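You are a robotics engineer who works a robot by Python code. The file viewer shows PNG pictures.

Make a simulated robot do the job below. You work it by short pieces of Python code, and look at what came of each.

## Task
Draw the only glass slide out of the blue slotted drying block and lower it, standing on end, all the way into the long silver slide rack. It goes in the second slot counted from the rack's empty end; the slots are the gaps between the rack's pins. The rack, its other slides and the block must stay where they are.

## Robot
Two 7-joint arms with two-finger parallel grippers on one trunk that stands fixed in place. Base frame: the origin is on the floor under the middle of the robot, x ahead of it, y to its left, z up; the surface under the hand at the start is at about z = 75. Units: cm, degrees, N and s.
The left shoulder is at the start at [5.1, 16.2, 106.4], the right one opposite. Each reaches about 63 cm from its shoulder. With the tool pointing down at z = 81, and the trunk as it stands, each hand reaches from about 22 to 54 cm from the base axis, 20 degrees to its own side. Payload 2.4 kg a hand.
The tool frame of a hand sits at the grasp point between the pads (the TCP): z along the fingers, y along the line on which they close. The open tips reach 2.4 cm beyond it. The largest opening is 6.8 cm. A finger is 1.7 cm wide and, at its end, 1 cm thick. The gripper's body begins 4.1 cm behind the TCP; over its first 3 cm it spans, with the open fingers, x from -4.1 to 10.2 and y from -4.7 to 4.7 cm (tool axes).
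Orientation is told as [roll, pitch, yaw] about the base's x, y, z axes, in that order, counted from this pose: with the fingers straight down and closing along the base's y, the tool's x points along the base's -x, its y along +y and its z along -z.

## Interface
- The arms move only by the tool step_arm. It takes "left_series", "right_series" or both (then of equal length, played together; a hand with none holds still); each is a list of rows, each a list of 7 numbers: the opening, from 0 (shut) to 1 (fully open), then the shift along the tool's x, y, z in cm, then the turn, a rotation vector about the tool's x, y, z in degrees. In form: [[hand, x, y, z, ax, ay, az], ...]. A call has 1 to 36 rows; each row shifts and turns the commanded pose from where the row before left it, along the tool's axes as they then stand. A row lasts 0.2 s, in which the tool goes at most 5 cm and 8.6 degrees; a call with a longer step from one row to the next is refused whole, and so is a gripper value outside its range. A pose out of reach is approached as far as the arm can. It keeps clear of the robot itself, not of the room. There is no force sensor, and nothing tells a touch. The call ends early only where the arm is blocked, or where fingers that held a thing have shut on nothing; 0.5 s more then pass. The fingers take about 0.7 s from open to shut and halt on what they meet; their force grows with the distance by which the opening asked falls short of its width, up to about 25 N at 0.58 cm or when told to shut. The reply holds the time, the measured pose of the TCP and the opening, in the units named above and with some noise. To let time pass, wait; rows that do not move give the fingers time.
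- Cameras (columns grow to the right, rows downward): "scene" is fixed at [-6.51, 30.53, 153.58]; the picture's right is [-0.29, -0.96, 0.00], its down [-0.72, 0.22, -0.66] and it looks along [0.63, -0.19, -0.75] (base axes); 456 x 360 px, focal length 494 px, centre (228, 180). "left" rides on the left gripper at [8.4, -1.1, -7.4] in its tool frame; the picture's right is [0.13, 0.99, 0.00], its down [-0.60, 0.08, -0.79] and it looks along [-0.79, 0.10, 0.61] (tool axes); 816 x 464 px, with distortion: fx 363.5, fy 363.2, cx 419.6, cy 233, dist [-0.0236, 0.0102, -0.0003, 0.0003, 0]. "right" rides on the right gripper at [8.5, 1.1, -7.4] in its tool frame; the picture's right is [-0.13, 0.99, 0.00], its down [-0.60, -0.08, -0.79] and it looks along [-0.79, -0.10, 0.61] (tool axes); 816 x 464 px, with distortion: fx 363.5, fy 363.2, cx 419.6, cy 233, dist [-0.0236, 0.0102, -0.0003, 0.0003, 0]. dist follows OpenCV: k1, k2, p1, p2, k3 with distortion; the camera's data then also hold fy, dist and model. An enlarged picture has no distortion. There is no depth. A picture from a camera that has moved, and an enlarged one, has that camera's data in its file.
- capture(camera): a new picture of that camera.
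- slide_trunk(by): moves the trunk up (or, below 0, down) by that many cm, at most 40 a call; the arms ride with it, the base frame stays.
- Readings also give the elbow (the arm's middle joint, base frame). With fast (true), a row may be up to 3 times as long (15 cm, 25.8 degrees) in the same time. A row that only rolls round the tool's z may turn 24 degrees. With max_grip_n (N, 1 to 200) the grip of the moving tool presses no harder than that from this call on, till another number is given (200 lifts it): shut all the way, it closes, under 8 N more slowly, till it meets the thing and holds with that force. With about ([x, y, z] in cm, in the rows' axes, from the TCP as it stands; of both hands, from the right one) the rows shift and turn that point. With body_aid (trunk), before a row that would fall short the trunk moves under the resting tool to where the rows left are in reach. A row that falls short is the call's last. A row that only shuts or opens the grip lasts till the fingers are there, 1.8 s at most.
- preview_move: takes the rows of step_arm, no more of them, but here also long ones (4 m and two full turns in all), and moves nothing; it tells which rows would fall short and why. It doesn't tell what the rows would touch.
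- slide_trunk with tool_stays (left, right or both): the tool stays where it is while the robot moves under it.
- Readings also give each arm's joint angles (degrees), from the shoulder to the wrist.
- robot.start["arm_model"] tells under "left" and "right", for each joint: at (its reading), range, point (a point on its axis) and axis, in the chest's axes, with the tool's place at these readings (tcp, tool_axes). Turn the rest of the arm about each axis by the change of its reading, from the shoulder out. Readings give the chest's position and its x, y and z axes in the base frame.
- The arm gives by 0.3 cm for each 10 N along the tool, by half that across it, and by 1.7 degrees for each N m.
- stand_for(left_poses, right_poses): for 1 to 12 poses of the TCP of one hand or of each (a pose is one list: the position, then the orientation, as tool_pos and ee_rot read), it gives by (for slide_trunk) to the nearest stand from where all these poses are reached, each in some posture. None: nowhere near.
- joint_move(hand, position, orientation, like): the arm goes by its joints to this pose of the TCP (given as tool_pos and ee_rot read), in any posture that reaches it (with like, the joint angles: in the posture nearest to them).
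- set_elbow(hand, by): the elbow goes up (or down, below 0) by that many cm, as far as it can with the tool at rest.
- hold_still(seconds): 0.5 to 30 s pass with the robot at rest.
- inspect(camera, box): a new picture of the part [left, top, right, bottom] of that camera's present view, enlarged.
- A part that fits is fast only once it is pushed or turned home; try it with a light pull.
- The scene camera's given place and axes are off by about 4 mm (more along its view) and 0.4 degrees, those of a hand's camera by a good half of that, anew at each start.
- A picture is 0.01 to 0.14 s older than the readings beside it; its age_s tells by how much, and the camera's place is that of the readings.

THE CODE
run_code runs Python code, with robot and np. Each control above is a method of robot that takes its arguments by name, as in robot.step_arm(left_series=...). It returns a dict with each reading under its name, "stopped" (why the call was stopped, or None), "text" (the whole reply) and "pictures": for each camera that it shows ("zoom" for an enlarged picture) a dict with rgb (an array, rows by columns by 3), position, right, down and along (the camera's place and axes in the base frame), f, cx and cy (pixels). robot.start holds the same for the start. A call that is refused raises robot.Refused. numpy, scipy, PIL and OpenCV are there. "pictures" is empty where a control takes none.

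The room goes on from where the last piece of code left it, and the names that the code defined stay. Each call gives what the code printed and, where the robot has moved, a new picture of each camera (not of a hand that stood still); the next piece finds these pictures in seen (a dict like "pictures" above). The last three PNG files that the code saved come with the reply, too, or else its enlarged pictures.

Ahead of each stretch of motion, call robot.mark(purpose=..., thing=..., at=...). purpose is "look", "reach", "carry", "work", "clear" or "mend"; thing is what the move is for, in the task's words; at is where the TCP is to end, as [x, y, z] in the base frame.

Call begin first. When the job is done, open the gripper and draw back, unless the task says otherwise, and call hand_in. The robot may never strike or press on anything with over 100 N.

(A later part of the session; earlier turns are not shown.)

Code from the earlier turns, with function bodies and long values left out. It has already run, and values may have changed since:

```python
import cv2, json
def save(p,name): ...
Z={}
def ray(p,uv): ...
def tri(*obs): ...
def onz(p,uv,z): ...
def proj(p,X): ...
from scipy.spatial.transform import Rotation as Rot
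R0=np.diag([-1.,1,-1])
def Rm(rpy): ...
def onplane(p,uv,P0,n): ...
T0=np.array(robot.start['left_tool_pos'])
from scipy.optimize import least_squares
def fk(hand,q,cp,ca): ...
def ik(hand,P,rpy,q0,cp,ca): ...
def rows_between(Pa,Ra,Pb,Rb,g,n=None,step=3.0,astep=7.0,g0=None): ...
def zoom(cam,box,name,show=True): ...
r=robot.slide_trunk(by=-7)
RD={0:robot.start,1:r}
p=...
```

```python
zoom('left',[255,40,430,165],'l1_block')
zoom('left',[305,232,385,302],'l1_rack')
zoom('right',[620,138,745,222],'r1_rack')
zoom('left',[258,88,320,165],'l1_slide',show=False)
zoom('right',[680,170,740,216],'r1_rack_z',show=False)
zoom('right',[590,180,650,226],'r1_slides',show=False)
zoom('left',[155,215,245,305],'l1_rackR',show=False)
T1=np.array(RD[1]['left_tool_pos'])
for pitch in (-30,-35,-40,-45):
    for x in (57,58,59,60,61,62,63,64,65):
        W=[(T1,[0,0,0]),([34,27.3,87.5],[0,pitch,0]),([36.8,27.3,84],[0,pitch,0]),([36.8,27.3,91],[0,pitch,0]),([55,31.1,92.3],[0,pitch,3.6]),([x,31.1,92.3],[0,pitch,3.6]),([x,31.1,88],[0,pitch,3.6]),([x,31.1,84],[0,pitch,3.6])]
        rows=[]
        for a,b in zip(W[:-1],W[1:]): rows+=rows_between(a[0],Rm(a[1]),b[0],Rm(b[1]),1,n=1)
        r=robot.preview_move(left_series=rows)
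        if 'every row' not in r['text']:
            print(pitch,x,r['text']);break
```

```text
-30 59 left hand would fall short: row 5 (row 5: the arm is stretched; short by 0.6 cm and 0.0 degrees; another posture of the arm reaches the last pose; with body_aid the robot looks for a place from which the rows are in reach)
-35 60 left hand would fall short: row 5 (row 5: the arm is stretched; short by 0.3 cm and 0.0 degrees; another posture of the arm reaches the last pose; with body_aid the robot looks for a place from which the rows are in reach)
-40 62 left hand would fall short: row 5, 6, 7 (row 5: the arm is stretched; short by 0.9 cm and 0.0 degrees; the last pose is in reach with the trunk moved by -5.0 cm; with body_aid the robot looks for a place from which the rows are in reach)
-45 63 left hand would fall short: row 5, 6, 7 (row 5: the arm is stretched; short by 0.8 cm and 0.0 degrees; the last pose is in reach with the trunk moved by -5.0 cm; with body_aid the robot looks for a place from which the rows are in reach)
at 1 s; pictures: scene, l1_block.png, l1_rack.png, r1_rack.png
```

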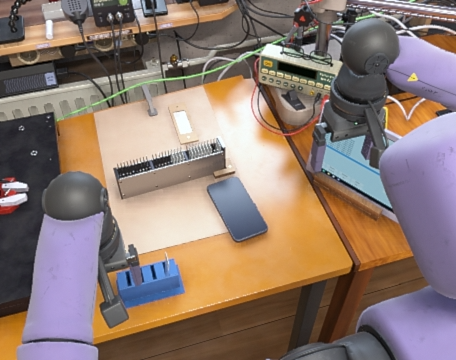

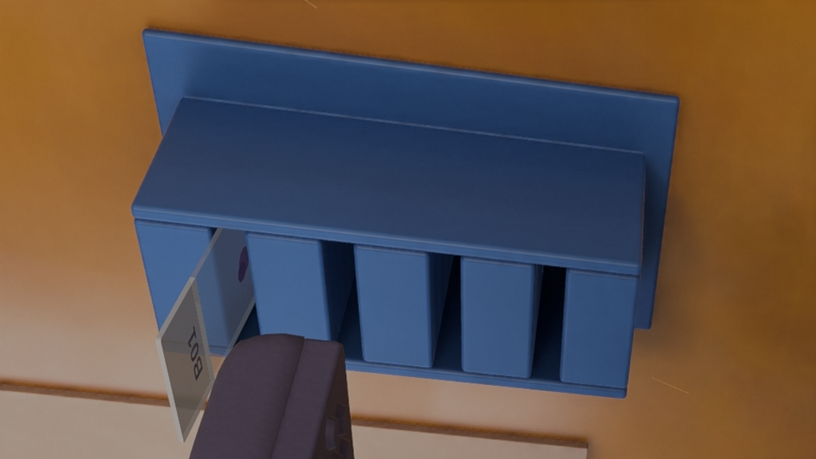

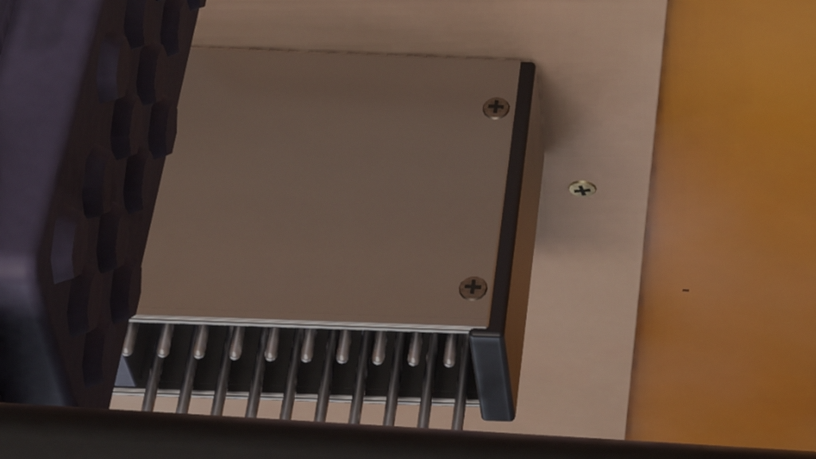

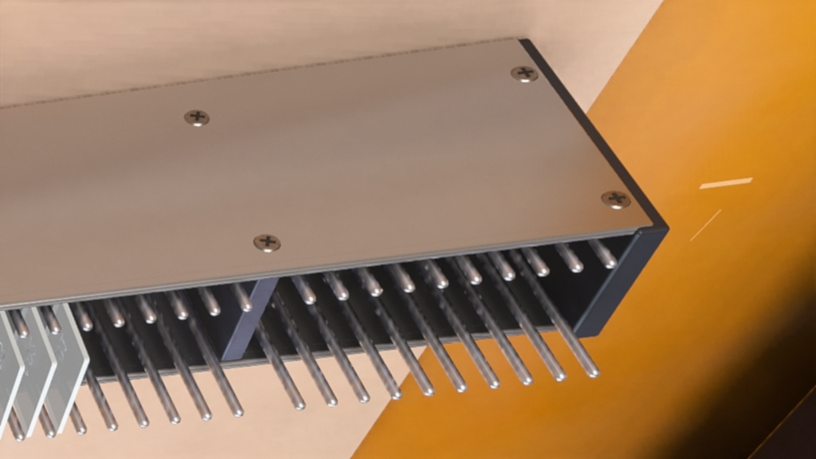

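```python
for n in ('l1_slide','r1_rack_z','r1_slides'): save(Z[n],n+'.png')
```

```text
at 1 s; pictures: l1_slide.png, r1_rack_z.png, r1_slides.png
```

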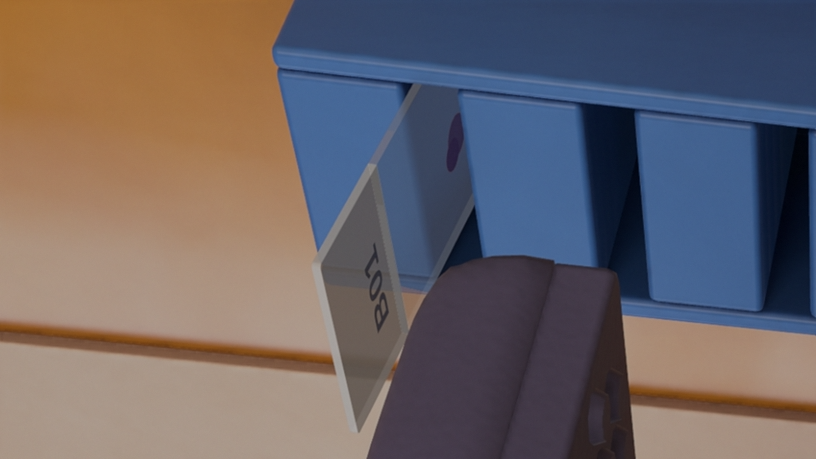

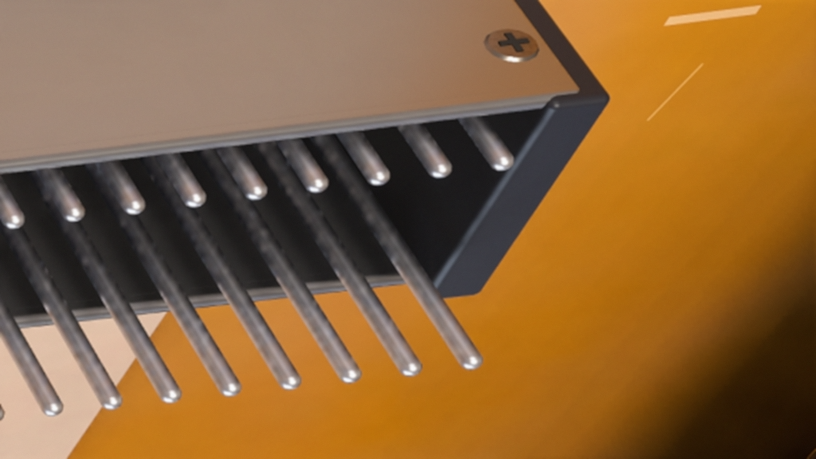

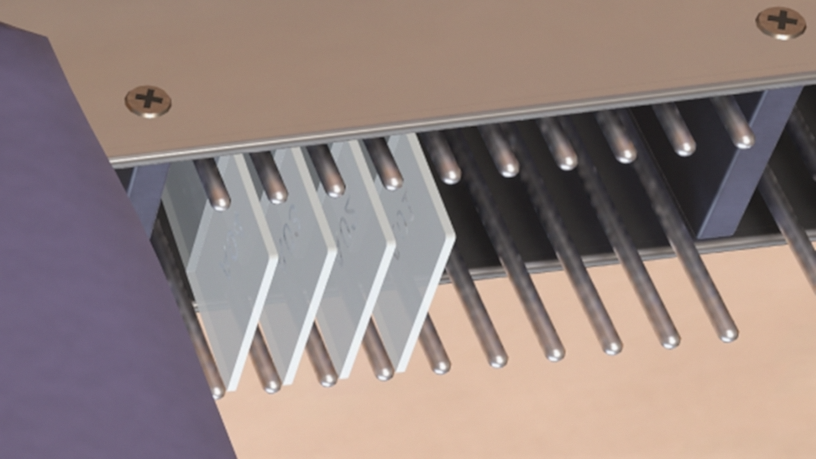

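```python
def path_rows(poses,grips):
    rows=[]
    for (Pa,Ra),(Pb,Rb),g in zip(poses[:-1],poses[1:],grips):
        rows.append([float(g)]+[float(x) for x in Ra.T@(Pb-Pa)]+[float(x) for x in np.degrees(Rot.from_matrix(Ra.T@Rb).as_rotvec())])
    return rows
def ease(n):
    t=np.linspace(0,1,n+1);return 0.5*t+0.5*(3*t**2-2*t**3)
def line(Pa,Ra,Pb,Rb,n):
    Pa=np.array(Pa,float);Pb=np.array(Pb,float);rv=Rot.from_matrix(Ra.T@Rb).as_rotvec()
    return [(Pa+(Pb-Pa)*s,Ra@Rot.from_rotvec(rv*s).as_matrix()) for s in ease(n)]
PITCH=-40
CMD=(np.array([34.4,27.45,87.2]),Rm([0,PITCH,0]))
rows=path_rows(line(T1,Rm([0,0,0]),*CMD,7),np.linspace(1,0.4,8)[1:])
print(robot.preview_move(left_series=rows)['text'])
robot.mark(purpose='reach',thing='glass slide in the blue drying block',at=[37.0,27.45,84.2])
r=robot.step_arm(left_series=rows);print(r['text']);RD[2]=r
for c in ('left','right'):
    p=robot.capture(camera=c)['pictures'][c];Z[c+'2']=p;print(c,{a:b for a,b in p.items() if a in('position','right','down','along')})
```

```text
every row is in reach
t: 3.9
left_tool_pos: [34.19, 27.47, 87.19]
left_ee_rot: [-0.3, -40.2, 0.2]
left_grip_width: 2.7
left_joint angles: [47.0, 105.4, -40.6, 141.9, 62.1, -51.3, 56.6]
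left_elbow: [5.02, 39.87, 104.31]
right_tool_pos: [35.11, 0.98, 103.68]
right_ee_rot: [0.0, 0.1, -0.2]
right_grip_width: 6.82
right_joint angles: [124.9, 9.8, -71.7, 77.8, -68.9, 115.4, -103.1]
right_elbow: [27.8, -17.58, 109.93]
left joints allow a turn about the tool's z of: [300.0, -120.0]
trunk travel left (down, up): [-20.9, 64.1]
chest position: [4.86, 0.35, 99.64]
chest axes: [[0.9832, -0.0004, -0.1824], [0.0, 1.0, -0.0019], [0.1824, 0.0019, 0.9832]]
left {'position': array([23.05, 26.14, 87.55]), 'right': array([-0.1  ,  0.991, -0.086]), 'down': array([-0.048,  0.082,  0.996]), 'along': array([0.994, 0.103, 0.039])}
right {'position': array([ 26.68,   2.  , 111.02]), 'right': array([0.13 , 0.992, 0.   ]), 'down': array([ 0.604, -0.079,  0.793]), 'along': array([ 0.786, -0.103, -0.609])}
at 4 s; pictures: scene, left
```

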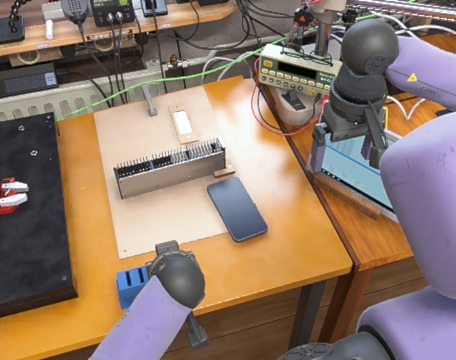

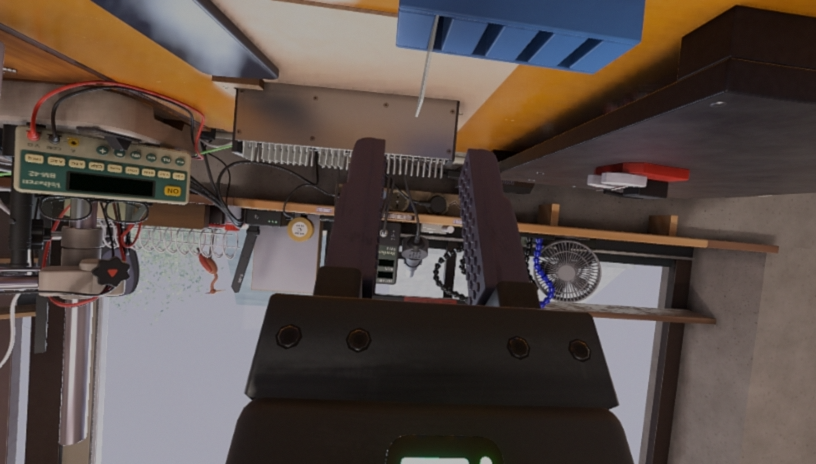

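```python
zoom('left',[370,0,500,125],'l2_slide')
zoom('left',[375,88,475,185],'l2_rack')
zoom('left',[225,70,360,175],'l2_rackR')
zoom('left',[500,0,650,85],'l2_blockL',show=False)
zoom('left',[345,125,505,200],'l2_tips',show=False)
```

```text
at 4 s; pictures: l2_slide.png, l2_rack.png, l2_rackR.png
```

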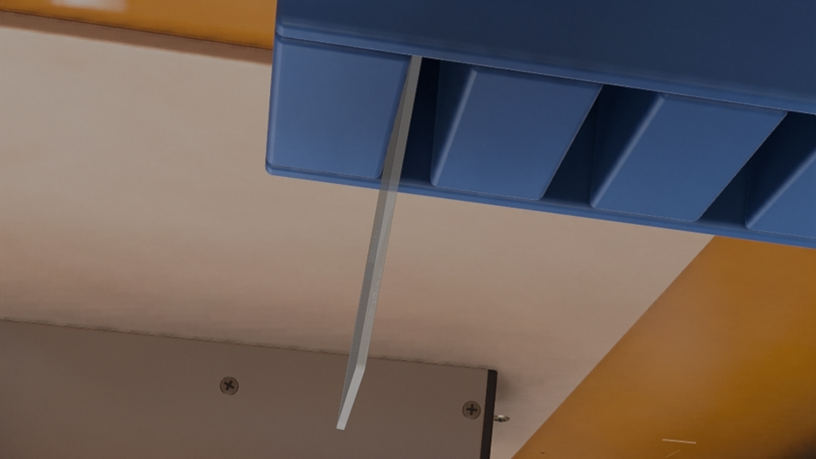

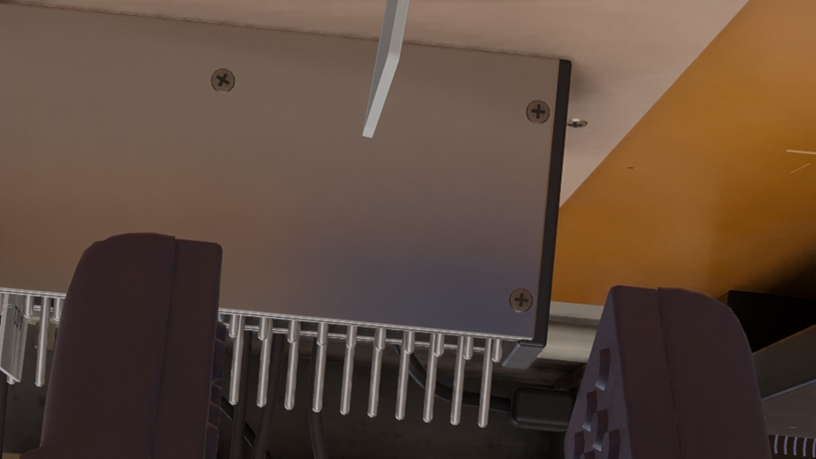

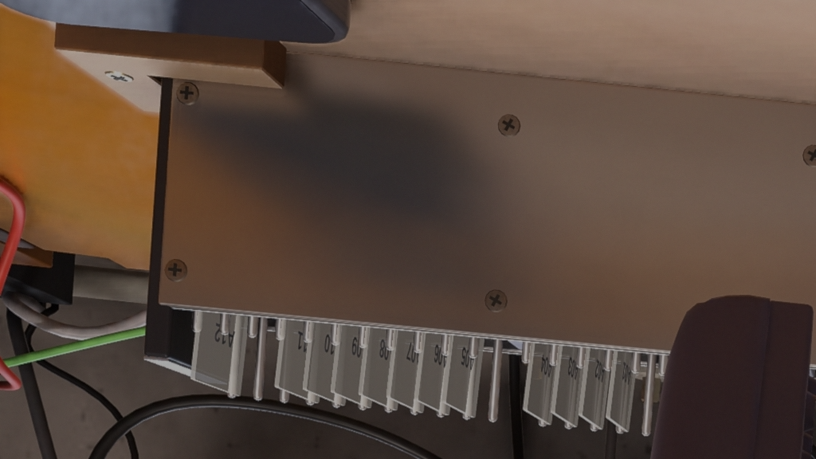

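```python
for n in ('l2_blockL','l2_tips','l1_rackR'): save(Z[n],n+'.png')
```

```text
at 4 s; pictures: l2_blockL.png, l2_tips.png, l1_rackR.png
```

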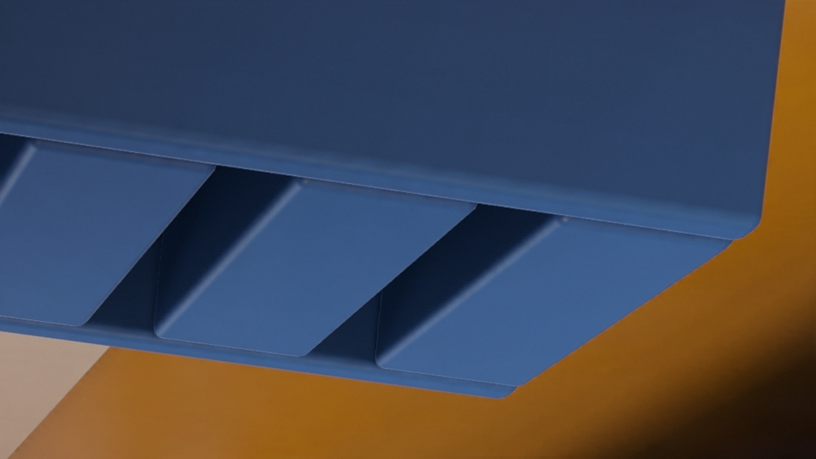

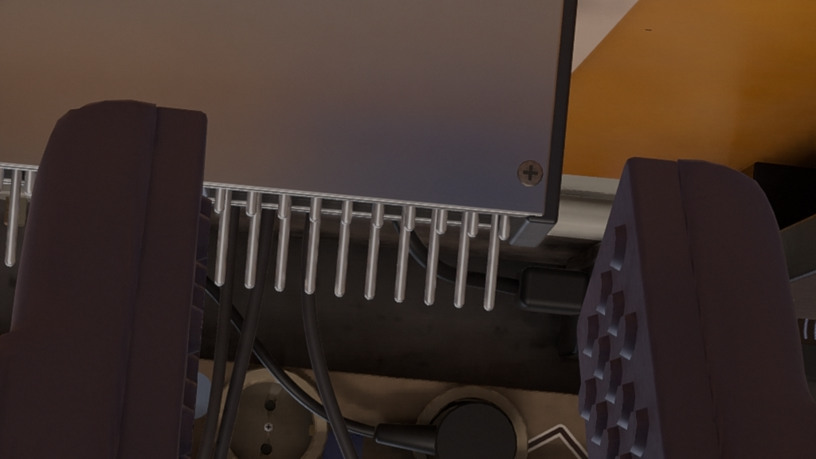

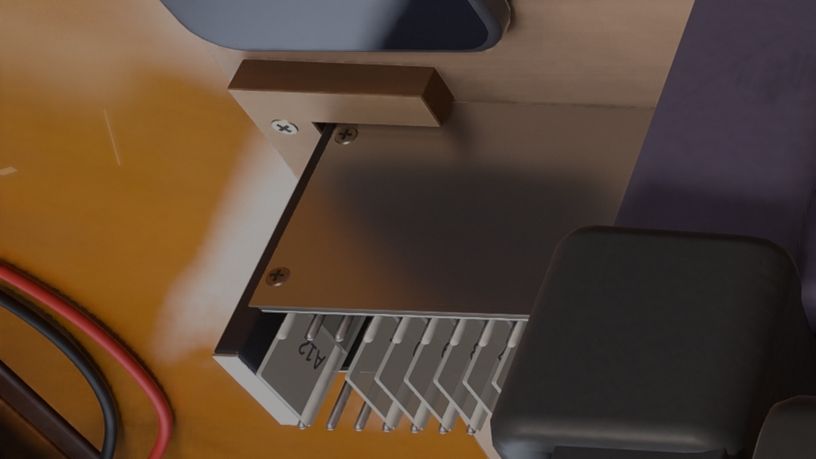

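```python
for n in ('left2','l2_slide','l2_rack','l2_tips'): print(n,Z[n]['position'],Z[n]['along'])
print(seen['left']['position'])
print({k:(v['position'],v['along']) for k,v in RD[2]['pictures'].items()})
VIEW={'s_rack':'S','s_block':'S','s_rackL':'S','s_rackR':'S',
'l_block':'L0','l_rack':'L0','l_slide':'L0','l_rack_z':'L0','l0_rackR':'L0','l_fingL':'L0','l0_tipL':'L0','l0_tipR':'L0',
'r_rack':'R0','r_rack2':'R0','r_rack_z':'R0',
'l1_block':'L1','l1_rack':'L1','l1_slide':'L1','l1_rackR':'L1','r1_rack':'R1','r1_rack_z':'R1','r1_slides':'R1',
'l2_slide':'L2','l2_rack':'L2','l2_rackR':'L2','l2_blockL':'L2','l2_tips':'L2'}
OBS={
'scA_top':{'s_rackL':(114,225),'l_rack':(525,231),'l_rack_z':(484,31),'r_rack':(599,181),'r_rack_z':(491,60),'l1_rack':(473,288),'r1_rack':(616,199),'r1_rack_z':(512,44),'l2_rack':(521,299.5),'l2_tips':(530,173)},
'scA_bot':{'s_rackL':(136,311),'l_rack':(542,100),'r_rack':(529,85),'l1_rack':(496,107),'r1_rack':(524,74),'l2_rack':(538,111),'l2_slide':(471.5,409.5)},
'scB_top':{'s_rackL':(336,165),'r_rack':(307,222),'r_rack2':(706,70),'r1_rack':(267,242),'r1_slides':(780,22)},
'scB_bot':{'s_rackL':(350,251),'r_rack':(253,126),'r1_rack':(197,118),'l2_rack':(223,80),'l2_slide':(229,385.5)},
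'scC_top':{'s_rackR':(120,223),'r_rack2':(229,137),'r1_slides':(148,101),'l2_rackR':(496,300)},
'scC_bot':{'s_rackR':(128,310),'l2_rackR':(509,125)},
'scD_top':{'s_rackR':(345,162),'l0_rackR':(279,261),'l1_rackR':(277,276),'l2_rackR':(175,270)},
'scD_bot':{'s_rackR':(346,249),'l0_rackR':(339,136),'l1_rackR':(346,134),'l2_rackR':(187,93)},
'scStop':{'s_rackR':(391,239),'l0_rackR':(279.5,130.5),'l1_rackR':(284.5,127),'l2_rackR':(119,76)},
'scTab':{'s_rackL':(67,240),'l_rack':(609,184),'l1_rack':(582,188),'l2_rack':(576,123)},
'speck':{'l_rack':(691.5,281),'l1_rack':(685.5,290),'l2_rack':(631,167.5),'l2_tips':(648.5,29.5)},
# pin tip ball centres
'far1':{'s_rackL':(93,104),'l_rack_z':(440,414),'r_rack_z':(456,380),'r1_rack_z':(470,358),'l2_tips':(489.5,305.5)},
'far2':{'s_rackL':(115,98.5),'l_rack_z':(370.5,411),'r_rack_z':(397,388),'r1_rack_z':(409,364.5),'l2_tips':(459.5,302.5)},
'far3':{'s_rackL':(136,93),'l_rack_z':(301,408.5),'r_rack_z':(337,396),'r1_rack_z':(349,371.5),'l2_tips':(429.5,300)},
'far7':{'l_rack_z':(21,398),'r_rack_z':(102,426),'r1_rack_z':(110,398),'l2_tips':(309.5,289.5)},
'far10':{'s_rackL':(283,55),'l_rack':(255,374),'r_rack':(337,362),'r1_rack':(299,405),'l2_tips':(219,282)},
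'near1':{'s_rackL':(115,181),'l_rack_z':(436,177),'r_rack_z':(481,174),'r1_rack_z':(502,158),'l1_rack':(449,362),'l2_tips':(504,234.5)},
'near2':{'s_rackL':(137,175),'l_rack_z':(366,174),'r_rack_z':(419,182),'r1_rack_z':(439,166),'l1_rack':(413.5,361),'l2_tips':(472.5,232)},
'near3':{'l_rack_z':(295,171),'r_rack_z':(359,190),'r1_rack_z':(377,174),'l1_rack':(378,359.5),'l2_tips':(440.5,229.5)},
'near7':{'l_rack_z':(11,160),'r_rack_z':(119,223),'r1_rack_z':(133,203),'l1_rack':(235,355),'l2_tips':(315,217.5)},
'slideN':{'s_block':(295,114),'l_slide':(319,236),'l1_slide':(317,265),'l2_slide':(359,366),'l2_rack':(392,58)},
'slideF':{'s_block':(280,57),'l_slide':(348.5,436),'l1_slide':(354.5,430),'l2_slide':(340.5,429),'l2_rack':(367.5,137)},
'a04N':{'r_rack2':(454,229),'r1_slides':(450,235)},
'a04F':{'r_rack2':(423,346),'r1_slides':(402,371)},
}
# finger features (tool frame, mirrored in y): seam at tip, inner tip corner
FING=[('l0_tipR',(404,85),'seam',+1,6.8),('l0_tipL',(397,101),'seam',-1,6.8),('l2_tips',(679,161),'seam',+1,2.72),('l2_tips',(157,107),'seam',-1,2.72),
('l0_tipR',(323,79),'corn',+1,6.8),('l0_tipL',(481,110),'corn',-1,6.8),('l2_tips',(629,157),'corn',+1,2.72),('l2_tips',(207,112),'corn',-1,2.72)]
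def camR(p):
    M=np.array([p['right'],p['down'],p['along']]).T;U,_,Vt=np.linalg.svd(M);return U@Vt
def nrm(p,uv):
    if p.get('dist') is not None:
        K=np.array([[p['f'],0,p['cx']],[0,p['fy'],p['cy']],[0,0,1]])
        return cv2.undistortPoints(np.array([[uv]],float),K,np.array(p['dist']))[0,0]
    return np.array([(uv[0]-p['cx'])/p['f'],(uv[1]-p['cy'])/p['f']])
def rv2(v): return Rot.from_rotvec(np.radians(v)).as_matrix()
def lg(R): return np.degrees(Rot.from_matrix(R).as_rotvec())
MP={'L':np.array([8.4,-1.1,-7.4]),'R':np.array([8.5,1.1,-7.4])}
def bundle(extra=None,verbose=True):
    views={}
    for n,v in VIEW.items(): views.setdefault(v,Z[n])
    rd={v:(np.array(RD[int(v[1:])][{'L':'left','R':'right'}[v[0]]+'_tool_pos']),Rm(RD[int(v[1:])][{'L':'left','R':'right'}[v[0]]+'_ee_rot'])) for v in views if v!='S'}
    MR={h:Rot.from_matrix([rd[v][1].T@camR(views[v]) for v in rd if v[0]==h]).mean().as_matrix() for h in 'LR'}
    idx={};x0=[]
    def add(k,val): idx[k]=slice(len(x0),len(x0)+len(val));x0.extend(val)
    for v in views: add(v,[0]*6)
    add('mL',[0]*6);add('mR',[0]*6);add('seam',[0.85,0.3,2.3]);add('corn',[0.85,0,2.3])
    for k,o in OBS.items(): add(k,tri(*[(Z[n],uv) for n,uv in o.items()])[0])
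    def tool(x,v): d=x[idx[v]];return rd[v][0]+d[:3],rv2(d[3:])@rd[v][1]
    def mount(x,h): m=x[idx['m'+h]];return MP[h]+m[:3],rv2(m[3:])@MR[h]
    def cam(x,v):
        if v=='S': d=x[idx[v]];return views[v]['position']+d[:3],rv2(d[3:])@camR(views[v])
        P,R=tool(x,v);mp,mr=mount(x,v[0]);return P+R@mp,R@mr
    def f(x,rep=False):
        res=[];C={v:cam(x,v) for v in views}
        for v in views:
            d=x[idx[v]]
            if v=='S': res+=list(d[:3]/0.35)+list(d[3:]/0.3);continue
            res+=list(d[:3]/0.09)+list(d[3:]/0.12)
            P,R=tool(x,v)
            res+=list((P+R@MP[v[0]]-views[v]['position'])/0.09)+list(lg(R@MR[v[0]]@camR(views[v]).T)/0.12)
        for h in 'LR': m=x[idx['m'+h]];res+=list(m[:3]/0.17)+list(m[3:]/0.18)
        mp,mr=mount(x,'L')
        for n,uv,k,s,w in FING:
            q=x[idx[k]];X=mr.T@(np.array([q[0],s*(w/2+q[1]),q[2]])-mp);e=(X[:2]/X[2]-nrm(Z[n],uv))*Z[n]['f'];res+=list(e/5)
            if rep and np.abs(e).max()>4: print('fing',n,k,e)
        res+=[(x[idx['corn']][0]-0.85)/0.04,x[idx['corn']][1]/0.03,(x[idx['seam']][0]-0.85)/0.04,(x[idx['corn']][2]-2.35)/0.1]
        for k,o in OBS.items():
            for n,uv in o.items():
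                P,R=C[VIEW[n]];X=R.T@(x[idx[k]]-P);e=(X[:2]/X[2]-nrm(Z[n],uv))*Z[n]['f'];res+=list(e/1.2)
                if rep and np.abs(e).max()>2.5: print('res',k,n,e)
        if extra: res+=list(extra({k:x[s] for k,s in idx.items()}))
        return np.array(res)
    s=least_squares(f,np.array(x0,float),loss='soft_l1',f_scale=2.0);x=s.x;f(x,True)
    sd=np.sqrt(np.diag(np.linalg.pinv(s.jac.T@s.jac)))
    if verbose:
        for k in idx: print(k,x[idx[k]],'+-',sd[idx[k]])
    B={k:x[sl] for k,sl in idx.items()};B['cam']={v:cam(x,v) for v in views};B['tool']={v:tool(x,v) for v in rd};B['mount']={h:mount(x,h) for h in 'LR'}
    return B
def extra(p):
    r=[]
    for grp in (['scA_top','scB_top','scC_top','scD_top'],['scA_bot','scB_bot','scC_bot','scD_bot'],['far1','far2','far3','far7','far10'],['near1','near2','near3','near7']):
        z=np.array([p[k][2] for k in grp]);r+=list((z-z.mean())/0.01)
    for c in 'ABCD': r+=list((p['sc%s_top'%c]-p['sc%s_bot'%c])[:2]/0.015)
    return r
B=bundle(extra)
def fixed(n):
    p=dict(Z[n]);P,R=B['cam'][VIEW[n]];p['position']=P;p['right'],p['down'],p['along']=R.T;return p
```

```text
left2 [23.05 26.14 87.55] [0.994 0.103 0.039]
l2_slide [23.05 26.14 87.55] [0.994 0.103 0.039]
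l2_rack [23.05 26.14 87.55] [0.994 0.103 0.039]
l2_tips [23.05 26.14 87.55] [0.994 0.103 0.039]
[23.05 26.14 87.55]
{}
S [ 0.123 -0.123 -0.433  0.023  0.148 -0.255] +- [0.193 0.188 0.246 0.119 0.141 0.111]
L0 [-0.041 -0.081  0.054 -0.039 -0.068  0.038] +- [0.045 0.05  0.053 0.063 0.067 0.055]
R0 [ 0.051 -0.004 -0.    -0.039  0.053 -0.009] +- [0.057 0.053 0.055 0.071 0.072 0.07 ]
L1 [-0.009 -0.109  0.137  0.018 -0.038  0.035] +- [0.044 0.049 0.052 0.061 0.06  0.055]
R1 [-0.041  0.102  0.013 -0.026 -0.02  -0.001] +- [0.056 0.058 0.055 0.07  0.073 0.07 ]
L2 [ 0.013 -0.095  0.034  0.04   0.1    0.01 ] +- [0.053 0.05  0.061 0.063 0.076 0.062]
mL [ 0.221 -0.171 -0.135  0.07  -0.092 -0.014] +- [0.058 0.027 0.085 0.08  0.136 0.097]
mR [ 0.03  -0.129  0.071  0.327  0.144 -0.008] +- [0.117 0.136 0.131 0.118 0.14  0.129]
seam [0.851 0.371 2.302] +- [0.037 0.028 0.096]
corn [0.842 0.032 2.309] +- [0.036 0.021 0.08 ]
scA_top [59.355 32.135 80.443] +- [0.143 0.073 0.128]
scA_bot [59.363 32.132 76.423] +- [0.144 0.074 0.139]
scB_top [59.807 25.407 80.442] +- [0.145 0.075 0.128]
scB_bot [59.81  25.406 76.423] +- [0.146 0.075 0.139]
scC_top [60.256 18.401 80.442] +- [0.148 0.083 0.128]
scC_bot [60.254 18.399 76.421] +- [0.148 0.084 0.139]
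scD_top [60.713 11.109 80.443] +- [0.157 0.103 0.128]
scD_bot [60.711 11.109 76.421] +- [0.157 0.103 0.139]
scStop [60.972  9.504 76.156] +- [0.17  0.112 0.145]
scTab [63.864 33.802 75.23 ] +- [0.176 0.083 0.156]
speck [68.256 36.229 74.927] +- [0.202 0.093 0.165]
far1 [62.143 31.964 82.796] +- [0.151 0.075 0.126]
far2 [62.182 31.323 82.796] +- [0.151 0.075 0.125]
far3 [62.227 30.684 82.796] +- [0.151 0.075 0.125]
far7 [62.39  28.12  82.797] +- [0.152 0.075 0.125]
far10 [62.515 26.196 82.801] +- [0.153 0.077 0.126]
near1 [60.024 31.821 81.613] +- [0.144 0.073 0.125]
near2 [60.073 31.181 81.609] +- [0.144 0.073 0.125]
near3 [60.114 30.542 81.61 ] +- [0.144 0.073 0.125]
near7 [60.287 27.989 81.607] +- [0.145 0.073 0.125]
slideN [37.373 27.225 82.732] +- [0.085 0.051 0.096]
slideF [39.804 27.235 82.753] +- [0.089 0.053 0.097]
a04N [60.5   21.2   82.714] +- [0.213 0.12  0.187]
a04F [62.91  21.345 82.787] +- [0.228 0.123 0.19 ]
at 4 s; pictures: none, as the robot has not moved
```

```python
F={n:fixed(n) for n in VIEW}
print('block far right top',tri((F['l_slide'],(308,306)),(F['l2_slide'],(267,172))))
print('div2 far right top',tri((F['l_slide'],(480,307)),(F['l2_slide'],(432,185))))
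print('div2 far left top',tri((F['l_slide'],(599,319)),(F['l2_slide'],(541,199))))
print('div2 near right top',tri((F['l_slide'],(458,82)),(F['l2_slide'],(473,68)),(F['l1_slide'],(459,94))))
zt=79.0
for n,uvs in (('l2_slide',[(408,58),(380,179),(473,68),(432,185)]),('l_slide',[(399,74),(458,82),(480,307)])):
    for uv in uvs: print(n,uv,onz(F[n],uv,zt))
ex=np.array([1.,0,0])
for uv in [(359,366),(395,190),(416.5,57)]: print('near edge',onplane(F['l2_slide'],uv,[37.35,0,0],ex))
print('label bottom near',tri((F['l_slide'],(369,148)),(F['l1_slide'],(371,165)),(F['l2_slide'],(393,191))))
print('label bottom far',tri((F['l_slide'],(396,350)),(F['l2_slide'],(369,277))))
u=B['scA_top']-B['scD_top'];yaw=np.degrees(np.arctan2(-u[0],u[1]));print('rack yaw',yaw)
e1=np.array([np.cos(np.radians(yaw)),np.sin(np.radians(yaw)),0]);e2=np.array([-e1[1],e1[0],0]);E=np.array([e1,e2,[0,0,1]])
C=(B['far2']+B['far3']+B['near2']+B['near3'])/4;C[2]=0;print('slot centre',C)
for k in ('far1','far2','far3','near1','near2','near3','scA_top','a04N','a04F'): print(k,E@(B[k]-C))
print('endwall near outer',E@(tri((F['l_rack_z'],(545,118)),(F['r_rack_z'],(583,108)),(F['r1_rack_z'],(608,98)))[0]-C))
print('endwall far outer',E@(tri((F['l_rack_z'],(564,324)),(F['r_rack_z'],(472,325)),(F['r1_rack_z'],(481,293)))[0]-C))
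print('endwall near inner',E@(tri((F['l_rack_z'],(480,117)),(F['r_rack_z'],(527,113)),(F['r1_rack_z'],(552,103)))[0]-C))
print('near wall inner top at end',E@(tri((F['l_rack_z'],(476,118)),(F['r_rack_z'],(521,120)),(F['r1_rack_z'],(545,108)))[0]-C))
for z in (80.9,81.0,81.1):
    print(z,'near wall outer/inner',[E@(onz(F['l_rack_z'],uv,z)-C) for uv in [(200,91),(200,109),(200,274),(200,291)]])
    print(z,'   right cam',[E@(onz(F['r1_rack_z'],uv,z)-C) for uv in [(420,108),(420,122),(415,275),(415,286)]])
print(B['tool']['L2'][0],Rot.from_matrix(B['tool']['L2'][1]@R0.T).as_euler('xyz',degrees=True))
```

```text
block far right top (array([40.303, 26.023, 79.445]), [0.008, 0.008])
div2 far right top (array([40.027, 28.154, 79.453]), [0.012, 0.012])
div2 far left top (array([40.007, 29.605, 79.445]), [0.001, 0.001])
div2 near right top (array([37.188, 28.154, 79.476]), [0.005, 0.006, 0.01])
l2_slide (408, 58) [38.031 27.523 79.   ]
l2_slide (380, 179) [41.026 27.564 79.   ]
l2_slide (473, 68) [38.04  28.279 79.   ]
l2_slide (432, 185) [40.994 28.28  79.   ]
l_slide (399, 74) [37.43  27.368 79.   ]
l_slide (458, 82) [37.435 28.047 79.   ]
l_slide (480, 307) [40.317 28.04  79.   ]
near edge [37.35  27.218 82.723]
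near edge [37.35  27.444 80.793]
near edge [37.35  27.552 79.353]
label bottom near (array([37.362, 27.399, 80.818]), [0.013, 0.016, 0.029])
label bottom far (array([39.895, 27.414, 80.78 ]), [0.03, 0.03])
rack yaw 3.6977657369144685
slot centre [61.149 30.933  0.   ]
far1 [ 1.058  0.965 82.796]
far2 [ 1.056  0.323 82.796]
far3 [ 1.06  -0.317 82.796]
near1 [-1.066  0.959 81.613]
near2 [-1.058  0.317 81.609]
near3 [-1.058 -0.323 81.61 ]
scA_top [-1.713  1.315 80.443]
a04N [-1.275 -9.67  82.714]
a04F [ 1.138 -9.681 82.787]
endwall near outer [-1.608  1.943 81.334]
endwall far outer [ 1.654  1.95  81.359]
endwall near inner [-1.636  1.356 81.342]
near wall inner top at end [-1.56   1.319 81.332]
80.9 near wall outer/inner [array([-1.259, -1.251, 80.9  ]), array([-0.983, -1.281, 80.9  ]), array([ 1.665, -1.56 , 80.9  ]), array([ 1.951, -1.591, 80.9  ])]
80.9    right cam [array([-1.301,  0.337, 80.9  ]), array([-1.054,  0.435, 80.9  ]), array([ 1.781,  1.5  , 80.9  ]), array([ 1.997,  1.585, 80.9  ])]
81.0 near wall outer/inner [array([-1.392, -1.224, 81.   ]), array([-1.118, -1.253, 81.   ]), array([ 1.521, -1.532, 81.   ]), array([ 1.806, -1.562, 81.   ])]
81.0    right cam [array([-1.417,  0.247, 81.   ]), array([-1.171,  0.344, 81.   ]), array([ 1.654,  1.406, 81.   ]), array([ 1.869,  1.49 , 81.   ])]
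81.1 near wall outer/inner [array([-1.526, -1.197, 81.1  ]), array([-1.252, -1.225, 81.1  ]), array([ 1.377, -1.503, 81.1  ]), array([ 1.661, -1.533, 81.1  ])]
81.1    right cam [array([-1.534,  0.157, 81.1  ]), array([-1.288,  0.254, 81.1  ]), array([ 1.528,  1.312, 81.1  ]), array([ 1.742,  1.396, 81.1  ])]
[34.203 27.375 87.224] [ -0.247 -40.1     0.176]
at 4 s; pictures: none, as the robot has not moved
```

```python
def go(dP,g,n,drpy=None,**kw):
    global CMD
    P,R=CMD;R2=R if drpy is None else Rot.from_euler('xyz',drpy,degrees=True).as_matrix()@R
    new=(P+np.array(dP,float),R2)
    rows=path_rows(line(P,R,*new,n),g if np.ndim(g) else [g]*n)
    r=robot.step_arm(left_series=rows,**kw);CMD=new
    print(r['stopped'],'t',r['t'],r['left_tool_pos'],r['left_ee_rot'],r['left_grip_width'],r['left_joint angles'],'chest',r['chest position'],'CMD',CMD[0])
    return r
robot.mark(purpose='reach',thing='glass slide in the blue drying block',at=[37.1,27.85,84.1])
RD[3]=go([2.78,0.42,-3.1],0.4,5)
zoom('left',[345,100,505,215],'l3_tips')
zoom('left',[340,0,520,130],'l3_block')
zoom('left',[210,100,360,215],'l3_rackR')
```

```text
None t 5.4 [36.86, 27.69, 84.16] [-0.3, -40.2, 0.1] 2.7 [42.9, 94.9, -41.3, 135.0, 54.2, -53.6, 55.5] chest [4.88, 0.36, 99.63] CMD [37.18 27.87 84.1 ]
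at 5 s; pictures: scene, left, l3_tips.png, l3_block.png, l3_rackR.png
```

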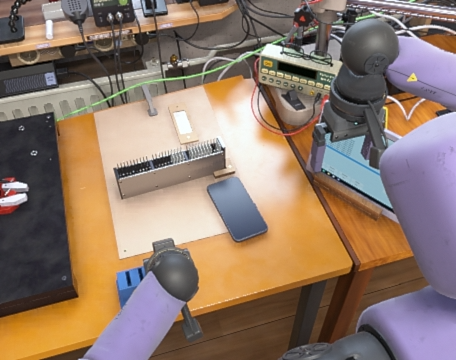

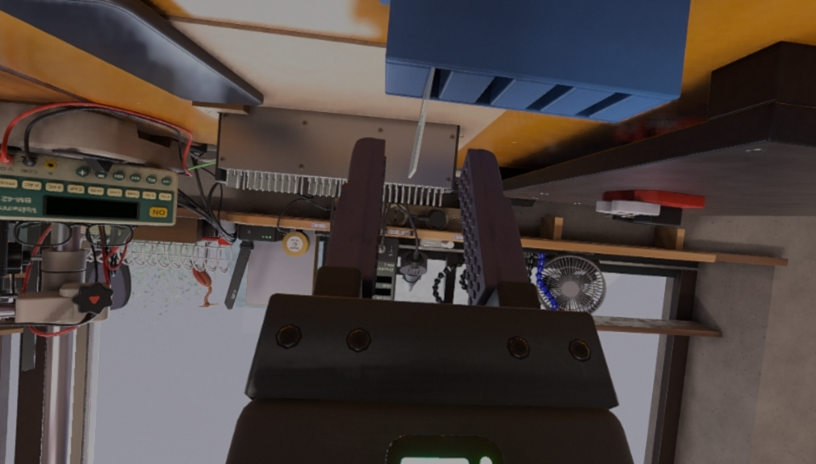

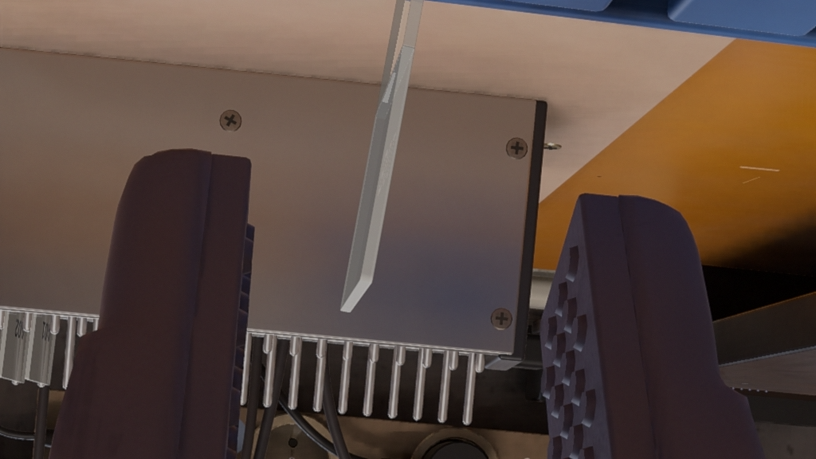

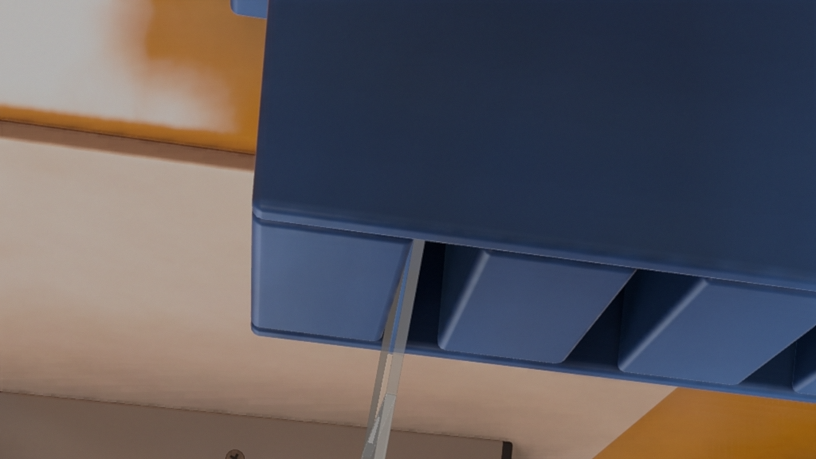

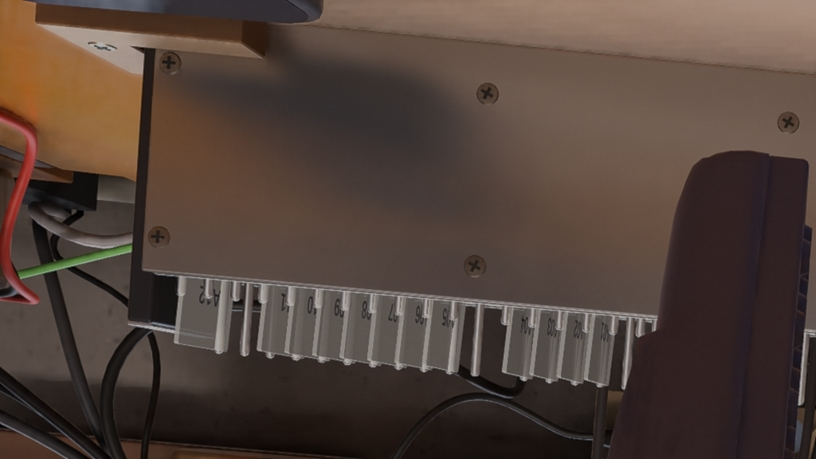

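```python
VIEW.update({'l3_tips':'L3','l3_block':'L3','l3_rackR':'L3'})
def addobs(n,d):
    for k,uv in d.items(): OBS.setdefault(k,{})[n]=uv
addobs('l3_tips',{'scA_top':(501,318.5),'scA_bot':(516.5,148),'scB_bot':(230.5,120.5),'scTab':(551,146),'far1':(467.5,420),'far2':(442,417.5),'far3':(417,415.5),'slideN':(365,283),'slideF':(345.5,311)})
addobs('l3_rackR',{'scD_top':(158.5,236.5),'scD_bot':(170,62.5),'scC_top':(475,266),'scC_bot':(487.5,93.5),'scB_bot':(788,122.5),'scStop':(102,47)})
addobs('l3_block',{'bFR':(252,331),'d2FR':(439,348),'d2FL':(563,362),'d2NR':(484,251)})
addobs('l2_slide',{'bFR':(267,172),'d2FR':(432,185),'d2FL':(541,199),'d2NR':(473,68)})
addobs('l_slide',{'bFR':(308,306),'d2FR':(480,307),'d2FL':(599,319),'d2NR':(458,82)})
addobs('l1_slide',{'d2NR':(459,94)})
B=bundle(extra)
def rpy(R): return Rot.from_matrix(R@R0.T).as_euler('xyz',degrees=True)
for v in ('L2','L3'): print(v,B['tool'][v][0],rpy(B['tool'][v][1]))
P,R=B['tool']['L3'];top=(B['slideN']+B['slideF'])/2
print('tip centre rel slide top',P+R@[0,0,2.35]-top,'cam given',Z['l3_tips']['position'])
F={n:fixed(n) for n in VIEW}
for uv in [(411,240),(445,244)]: print('slot wall',onplane(F['l3_block'],uv,[37.15,0,0],ex),onplane(F['l3_block'],uv,[40.05,0,0],ex))
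```

```text
S [ 0.138 -0.147 -0.504  0.05   0.125 -0.286] +- [0.189 0.183 0.241 0.114 0.139 0.106]
L0 [-0.04  -0.097  0.058 -0.043 -0.092  0.022] +- [0.043 0.046 0.053 0.062 0.067 0.05 ]
R0 [ 0.049 -0.004 -0.003 -0.04   0.056 -0.012] +- [0.057 0.053 0.055 0.071 0.072 0.069]
L1 [-0.013 -0.122  0.154  0.008 -0.063  0.025] +- [0.042 0.044 0.051 0.06  0.059 0.051]
R1 [-0.041  0.104  0.016 -0.023 -0.022 -0.002] +- [0.056 0.057 0.054 0.069 0.073 0.07 ]
L2 [ 0.015 -0.1    0.076  0.004  0.071 -0.009] +- [0.043 0.042 0.044 0.056 0.055 0.051]
L3 [ 0.015 -0.07  -0.034  0.047  0.075  0.064] +- [0.044 0.043 0.048 0.058 0.062 0.052]
mL [ 0.23  -0.173 -0.141  0.047 -0.11   0.002] +- [0.057 0.026 0.082 0.073 0.133 0.089]
mR [ 0.034 -0.112  0.076  0.302  0.147  0.006] +- [0.115 0.128 0.128 0.115 0.137 0.126]
seam [0.852 0.374 2.303] +- [0.037 0.028 0.093]
corn [0.843 0.035 2.309] +- [0.036 0.021 0.078]
scA_top [59.3   32.108 80.51 ] +- [0.121 0.063 0.102]
scA_bot [59.307 32.105 76.499] +- [0.122 0.064 0.111]
scB_top [59.746 25.389 80.509] +- [0.123 0.065 0.103]
scB_bot [59.748 25.387 76.5  ] +- [0.123 0.065 0.111]
scC_top [60.189 18.395 80.509] +- [0.125 0.072 0.103]
scC_bot [60.187 18.394 76.499] +- [0.126 0.073 0.111]
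scD_top [60.635 11.121 80.509] +- [0.135 0.089 0.102]
scD_bot [60.633 11.122 76.498] +- [0.135 0.089 0.111]
scStop [60.87   9.526 76.25 ] +- [0.146 0.097 0.115]
scTab [63.797 33.774 75.312] +- [0.148 0.072 0.124]
speck [68.198 36.194 75.003] +- [0.175 0.081 0.135]
far1 [62.085 31.936 82.858] +- [0.127 0.066 0.102]
far2 [62.123 31.295 82.858] +- [0.127 0.066 0.102]
far3 [62.168 30.657 82.858] +- [0.127 0.065 0.101]
far7 [62.328 28.097 82.859] +- [0.128 0.066 0.101]
far10 [62.452 26.176 82.863] +- [0.13  0.067 0.102]
near1 [59.969 31.795 81.676] +- [0.122 0.063 0.101]
near2 [60.019 31.156 81.672] +- [0.122 0.063 0.101]
near3 [60.059 30.517 81.673] +- [0.122 0.063 0.101]
near7 [60.23  27.968 81.67 ] +- [0.122 0.063 0.101]
slideN [37.336 27.218 82.795] +- [0.076 0.043 0.079]
slideF [39.779 27.225 82.798] +- [0.079 0.044 0.079]
a04N [60.441 21.191 82.772] +- [0.199 0.114 0.173]
a04F [62.845 21.334 82.845] +- [0.214 0.116 0.176]
bFR [40.288 26.01  79.482] +- [0.086 0.046 0.085]
d2FR [40.003 28.145 79.504] +- [0.085 0.045 0.084]
d2FL [39.983 29.595 79.498] +- [0.084 0.045 0.084]
d2NR [37.172 28.141 79.517] +- [0.08  0.044 0.084]
L2 [34.205 27.37  87.266] [ -0.295 -40.129   0.188]
L3 [36.875 27.62  84.126] [ -0.239 -40.125   0.124]
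tip centre rel slide top [-0.168  0.392 -0.468] cam given [25.69 26.4  84.43]
slot wall [37.15  27.453 79.51 ] [40.05  27.725 78.317]
slot wall [37.15  27.768 79.506] [40.05  28.118 78.313]
at 5 s; pictures: none, as the robot has not moved
```

```python
robot.mark(purpose='reach',thing='glass slide in the blue drying block',at=[37.0,27.8,84.1])
P,R=CMD;d=np.array([0.13,0.16,0.0]);CMD=(P+d,R)
r=robot.step_arm(left_series=[[0.22]+list(map(float,R.T@d))+[0,0,0],[0,0,0,0,0,0,0]],max_grip_n=7.5);RD[4]=r;print(r['text'])
zoom('left',[345,100,505,215],'l4_tips')
zoom('left',[340,0,520,130],'l4_block')
zoom('left',[210,100,360,215],'l4_rackR')
```

```text
t: 7.0
left_tool_pos: [37.08, 27.67, 84.23]
left_ee_rot: [0.3, -39.9, -0.2]
left_grip_width: 0.11
left_joint angles: [43.0, 94.3, -40.8, 134.4, 54.8, -54.6, 54.5]
left_elbow: [8.05, 40.33, 100.44]
right_tool_pos: [35.12, 0.99, 103.67]
right_ee_rot: [0.0, 0.1, -0.2]
right_grip_width: 6.82
right_joint angles: [124.9, 9.8, -71.7, 77.9, -68.9, 115.4, -103.0]
right_elbow: [27.8, -17.58, 109.93]
left joints allow a turn about the tool's z of: [320.0, -120.0]
trunk travel left (down, up): [-20.9, 64.1]
chest position: [4.88, 0.36, 99.63]
chest axes: [[0.9832, -0.0004, -0.1826], [0.0, 1.0, -0.002], [0.1826, 0.0019, 0.9832]]
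at 7 s; pictures: scene, left, l4_tips.png, l4_block.png, l4_rackR.png
```

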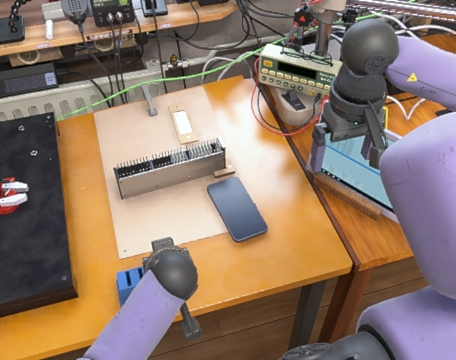

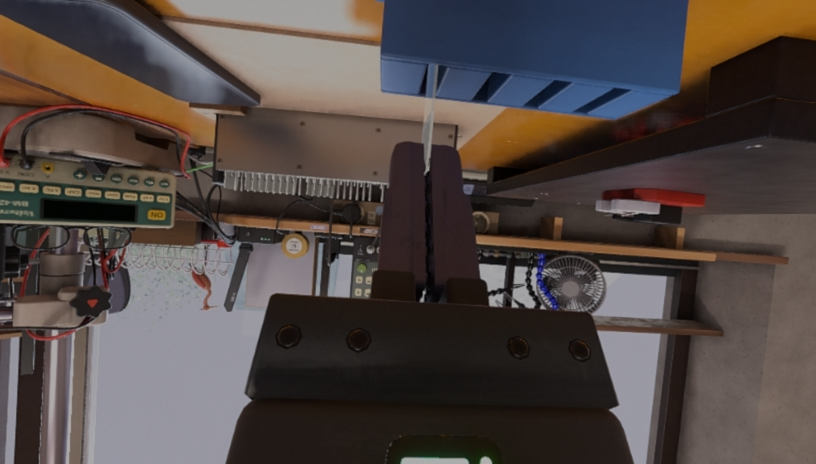

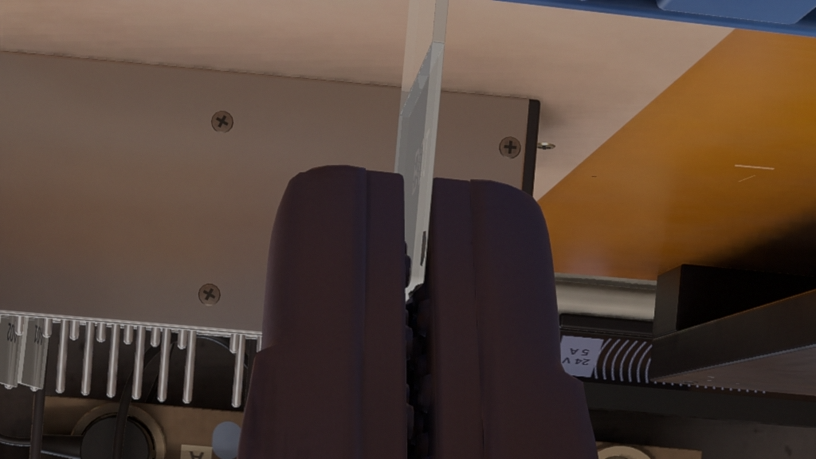

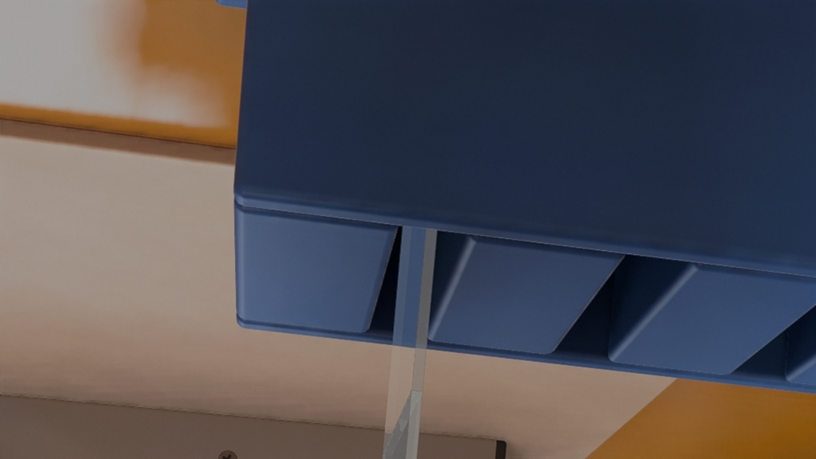

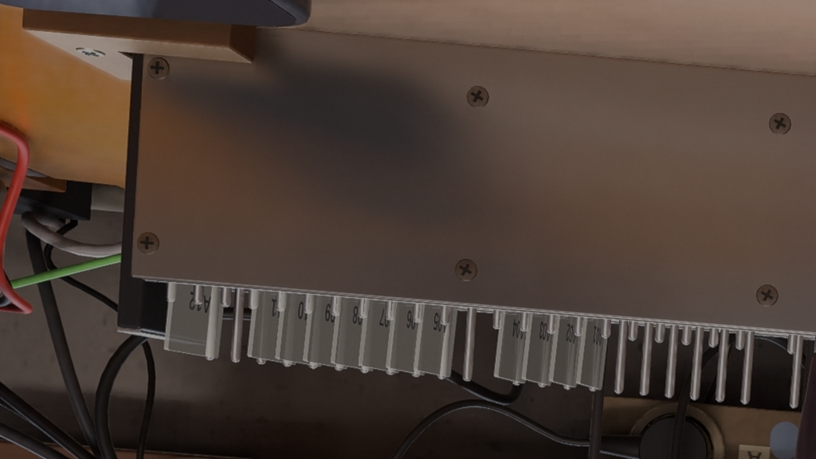

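```python
VIEW.update({'l4_tips':'L4','l4_block':'L4','l4_rackR':'L4'})
addobs('l4_tips',{'scA_bot':(510,147),'scB_bot':(222,121.5),'scB_top':(209.5,294),'scTab':(545,146)})
addobs('l4_rackR',{'scD_top':(147.5,243),'scD_bot':(157.5,68.5),'scC_top':(465.5,269.5),'scC_bot':(477.5,96.5),'scB_bot':(779.5,124),'scB_top':(767,295),'scStop':(89,53)})
addobs('l4_block',{'bFR':(238,325),'d2FR':(429,340),'d2FL':(553,353),'d2NR':(470,237)})
FING+=[('l4_tips',(470,180),'seam',+1,0.1),('l4_tips',(366,170),'seam',-1,0.1)]
B=bundle(extra,False);F={n:fixed(n) for n in VIEW}
P4,R4=B['tool']['L4'];print(P4,rpy(R4),Z['l4_tips']['position'],B['mL'])
top=(B['slideN']+B['slideF'])/2
print('tip centre rel slide top',P4+R4@[0,0,2.35]-top)
xn,xf=top[0]-1.25,top[0]+1.25
for n,uv,x in [('l4_block',(431.5,230),xn),('l4_block',(416.5,391),xn),('l4_tips',(438,43),xn),('l4_tips',(418,280),xn),('l4_block',(403,228),xf),('l4_block',(383,450),xf),('l4_tips',(401,115),xf)]:
    X=onplane(F[n],uv,[x,0,0],ex);print(n,uv,X,R4.T@(X-P4))
def rackframe():
    global yaw,E,C
    u=B['scA_top']-B['scD_top'];yaw=np.degrees(np.arctan2(-u[0],u[1]))
    e1=np.array([np.cos(np.radians(yaw)),np.sin(np.radians(yaw)),0]);E=np.array([e1,[-e1[1],e1[0],0],[0,0,1]])
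    C=(B['far2']+B['far3']+B['near2']+B['near3'])/4;C[2]=0;print('slot centre',C,'yaw',yaw)
rackframe()
```

```text
[37.054 27.715 84.18 ] [  0.309 -39.874  -0.2  ] [25.82 26.53 84.48] [ 0.244 -0.171 -0.148  0.058 -0.118  0.014]
tip centre rel slide top [ 0.019  0.53  -0.433]
l4_block (431.5, 230) [37.291 27.761 79.447] [2.853 0.026 3.785]
l4_block (416.5, 391) [37.291 27.741 80.912] [1.914 0.012 2.661]
l4_tips (438, 43) [37.291 27.744 80.911] [1.914 0.015 2.661]
l4_tips (418, 280) [37.291 27.735 82.819] [0.691 0.014 1.197]
l4_block (403, 228) [39.791 27.723 78.401] [ 1.605 -0.016  6.19 ]
l4_block (383, 450) [39.791 27.696 80.849] [ 0.035 -0.034  4.311]
l4_tips (401, 115) [39.791 27.715 80.893] [ 0.007 -0.014  4.278]
slot centre [61.07 30.87  0.  ] yaw 3.643453941717566
at 7 s; pictures: none, as the robot has not moved
```

```python
SL_top=R4.T@(np.array([top[0],P4[1],top[2]])-P4);SL_top[1]=0
SL_up=R4.T@np.array([0,0,1.]);SL_up[1]=0;SL_up/=np.linalg.norm(SL_up)
SL_x=R4.T@np.array([1.,0,0]);SL_x[1]=0;SL_x/=np.linalg.norm(SL_x)
print(SL_top,SL_up,SL_x)
P,R=CMD
goal=C+E[0]*(-1.49-8.0)+[0,0,92.4];D=goal-P4;print(goal,D)
poses=[(P+[0,0,z],R) for z in (0,0.5,1.6,3.1,4.8)]
b0,b1,b2,b3=np.array([0,0,4.8]),np.array([0,0,D[2]]),np.array([D[0]*0.35,D[1]*0.6,D[2]]),D
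for s in (0.18,0.36,0.53,0.68,0.81,0.91,0.97,1.0):
    q=(1-s)**3*b0+3*s*(1-s)**2*b1+3*s*s*(1-s)*b2+s**3*b3
    poses.append((P+q,Rm([0,PITCH,3.65*q[0]/D[0]])))
rows=path_rows(poses,[0]*len(poses))
pv=robot.preview_move(left_series=rows+path_rows([poses[-1],(poses[-1][0]+8*E[0],poses[-1][1]),(poses[-1][0]+8*E[0]-[0,0,8.3],poses[-1][1])],[0,0]))['text'];print(pv)
if 'every row' in pv:
    robot.mark(purpose='carry',thing='glass slide',at=[float(x) for x in goal.round(1)])
    r=robot.step_arm(left_series=rows);RD[5]=r;CMD=poses[-1];print(r['text'])
```

```text
[-0.262  0.     2.006] [-0.641  0.    -0.767] [-0.767  0.     0.641]
[51.599 30.266 92.4  ] [14.545  2.551  8.22 ]
every row is in reach
t: 9.8
left_tool_pos: [51.7, 30.41, 92.28]
left_ee_rot: [0.0, -39.7, 3.4]
left_grip_width: 0.11
left_joint angles: [75.3, 52.2, -35.4, 86.4, 54.3, -84.7, 20.6]
left_elbow: [21.49, 34.3, 94.44]
right_tool_pos: [35.13, 0.98, 103.67]
right_ee_rot: [0.0, 0.0, -0.2]
right_grip_width: 6.82
right_joint angles: [125.0, 9.8, -71.6, 78.2, -68.8, 115.4, -102.7]
right_elbow: [27.8, -17.58, 109.93]
left joints allow a turn about the tool's z of: [200.0, -230.0]
trunk travel left (down, up): [-20.9, 64.1]
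chest position: [4.9, 0.11, 99.63]
chest axes: [[0.983, -0.0003, -0.1838], [0.0, 1.0, -0.0018], [0.1838, 0.0017, 0.983]]
at 10 s; pictures: scene, left
```

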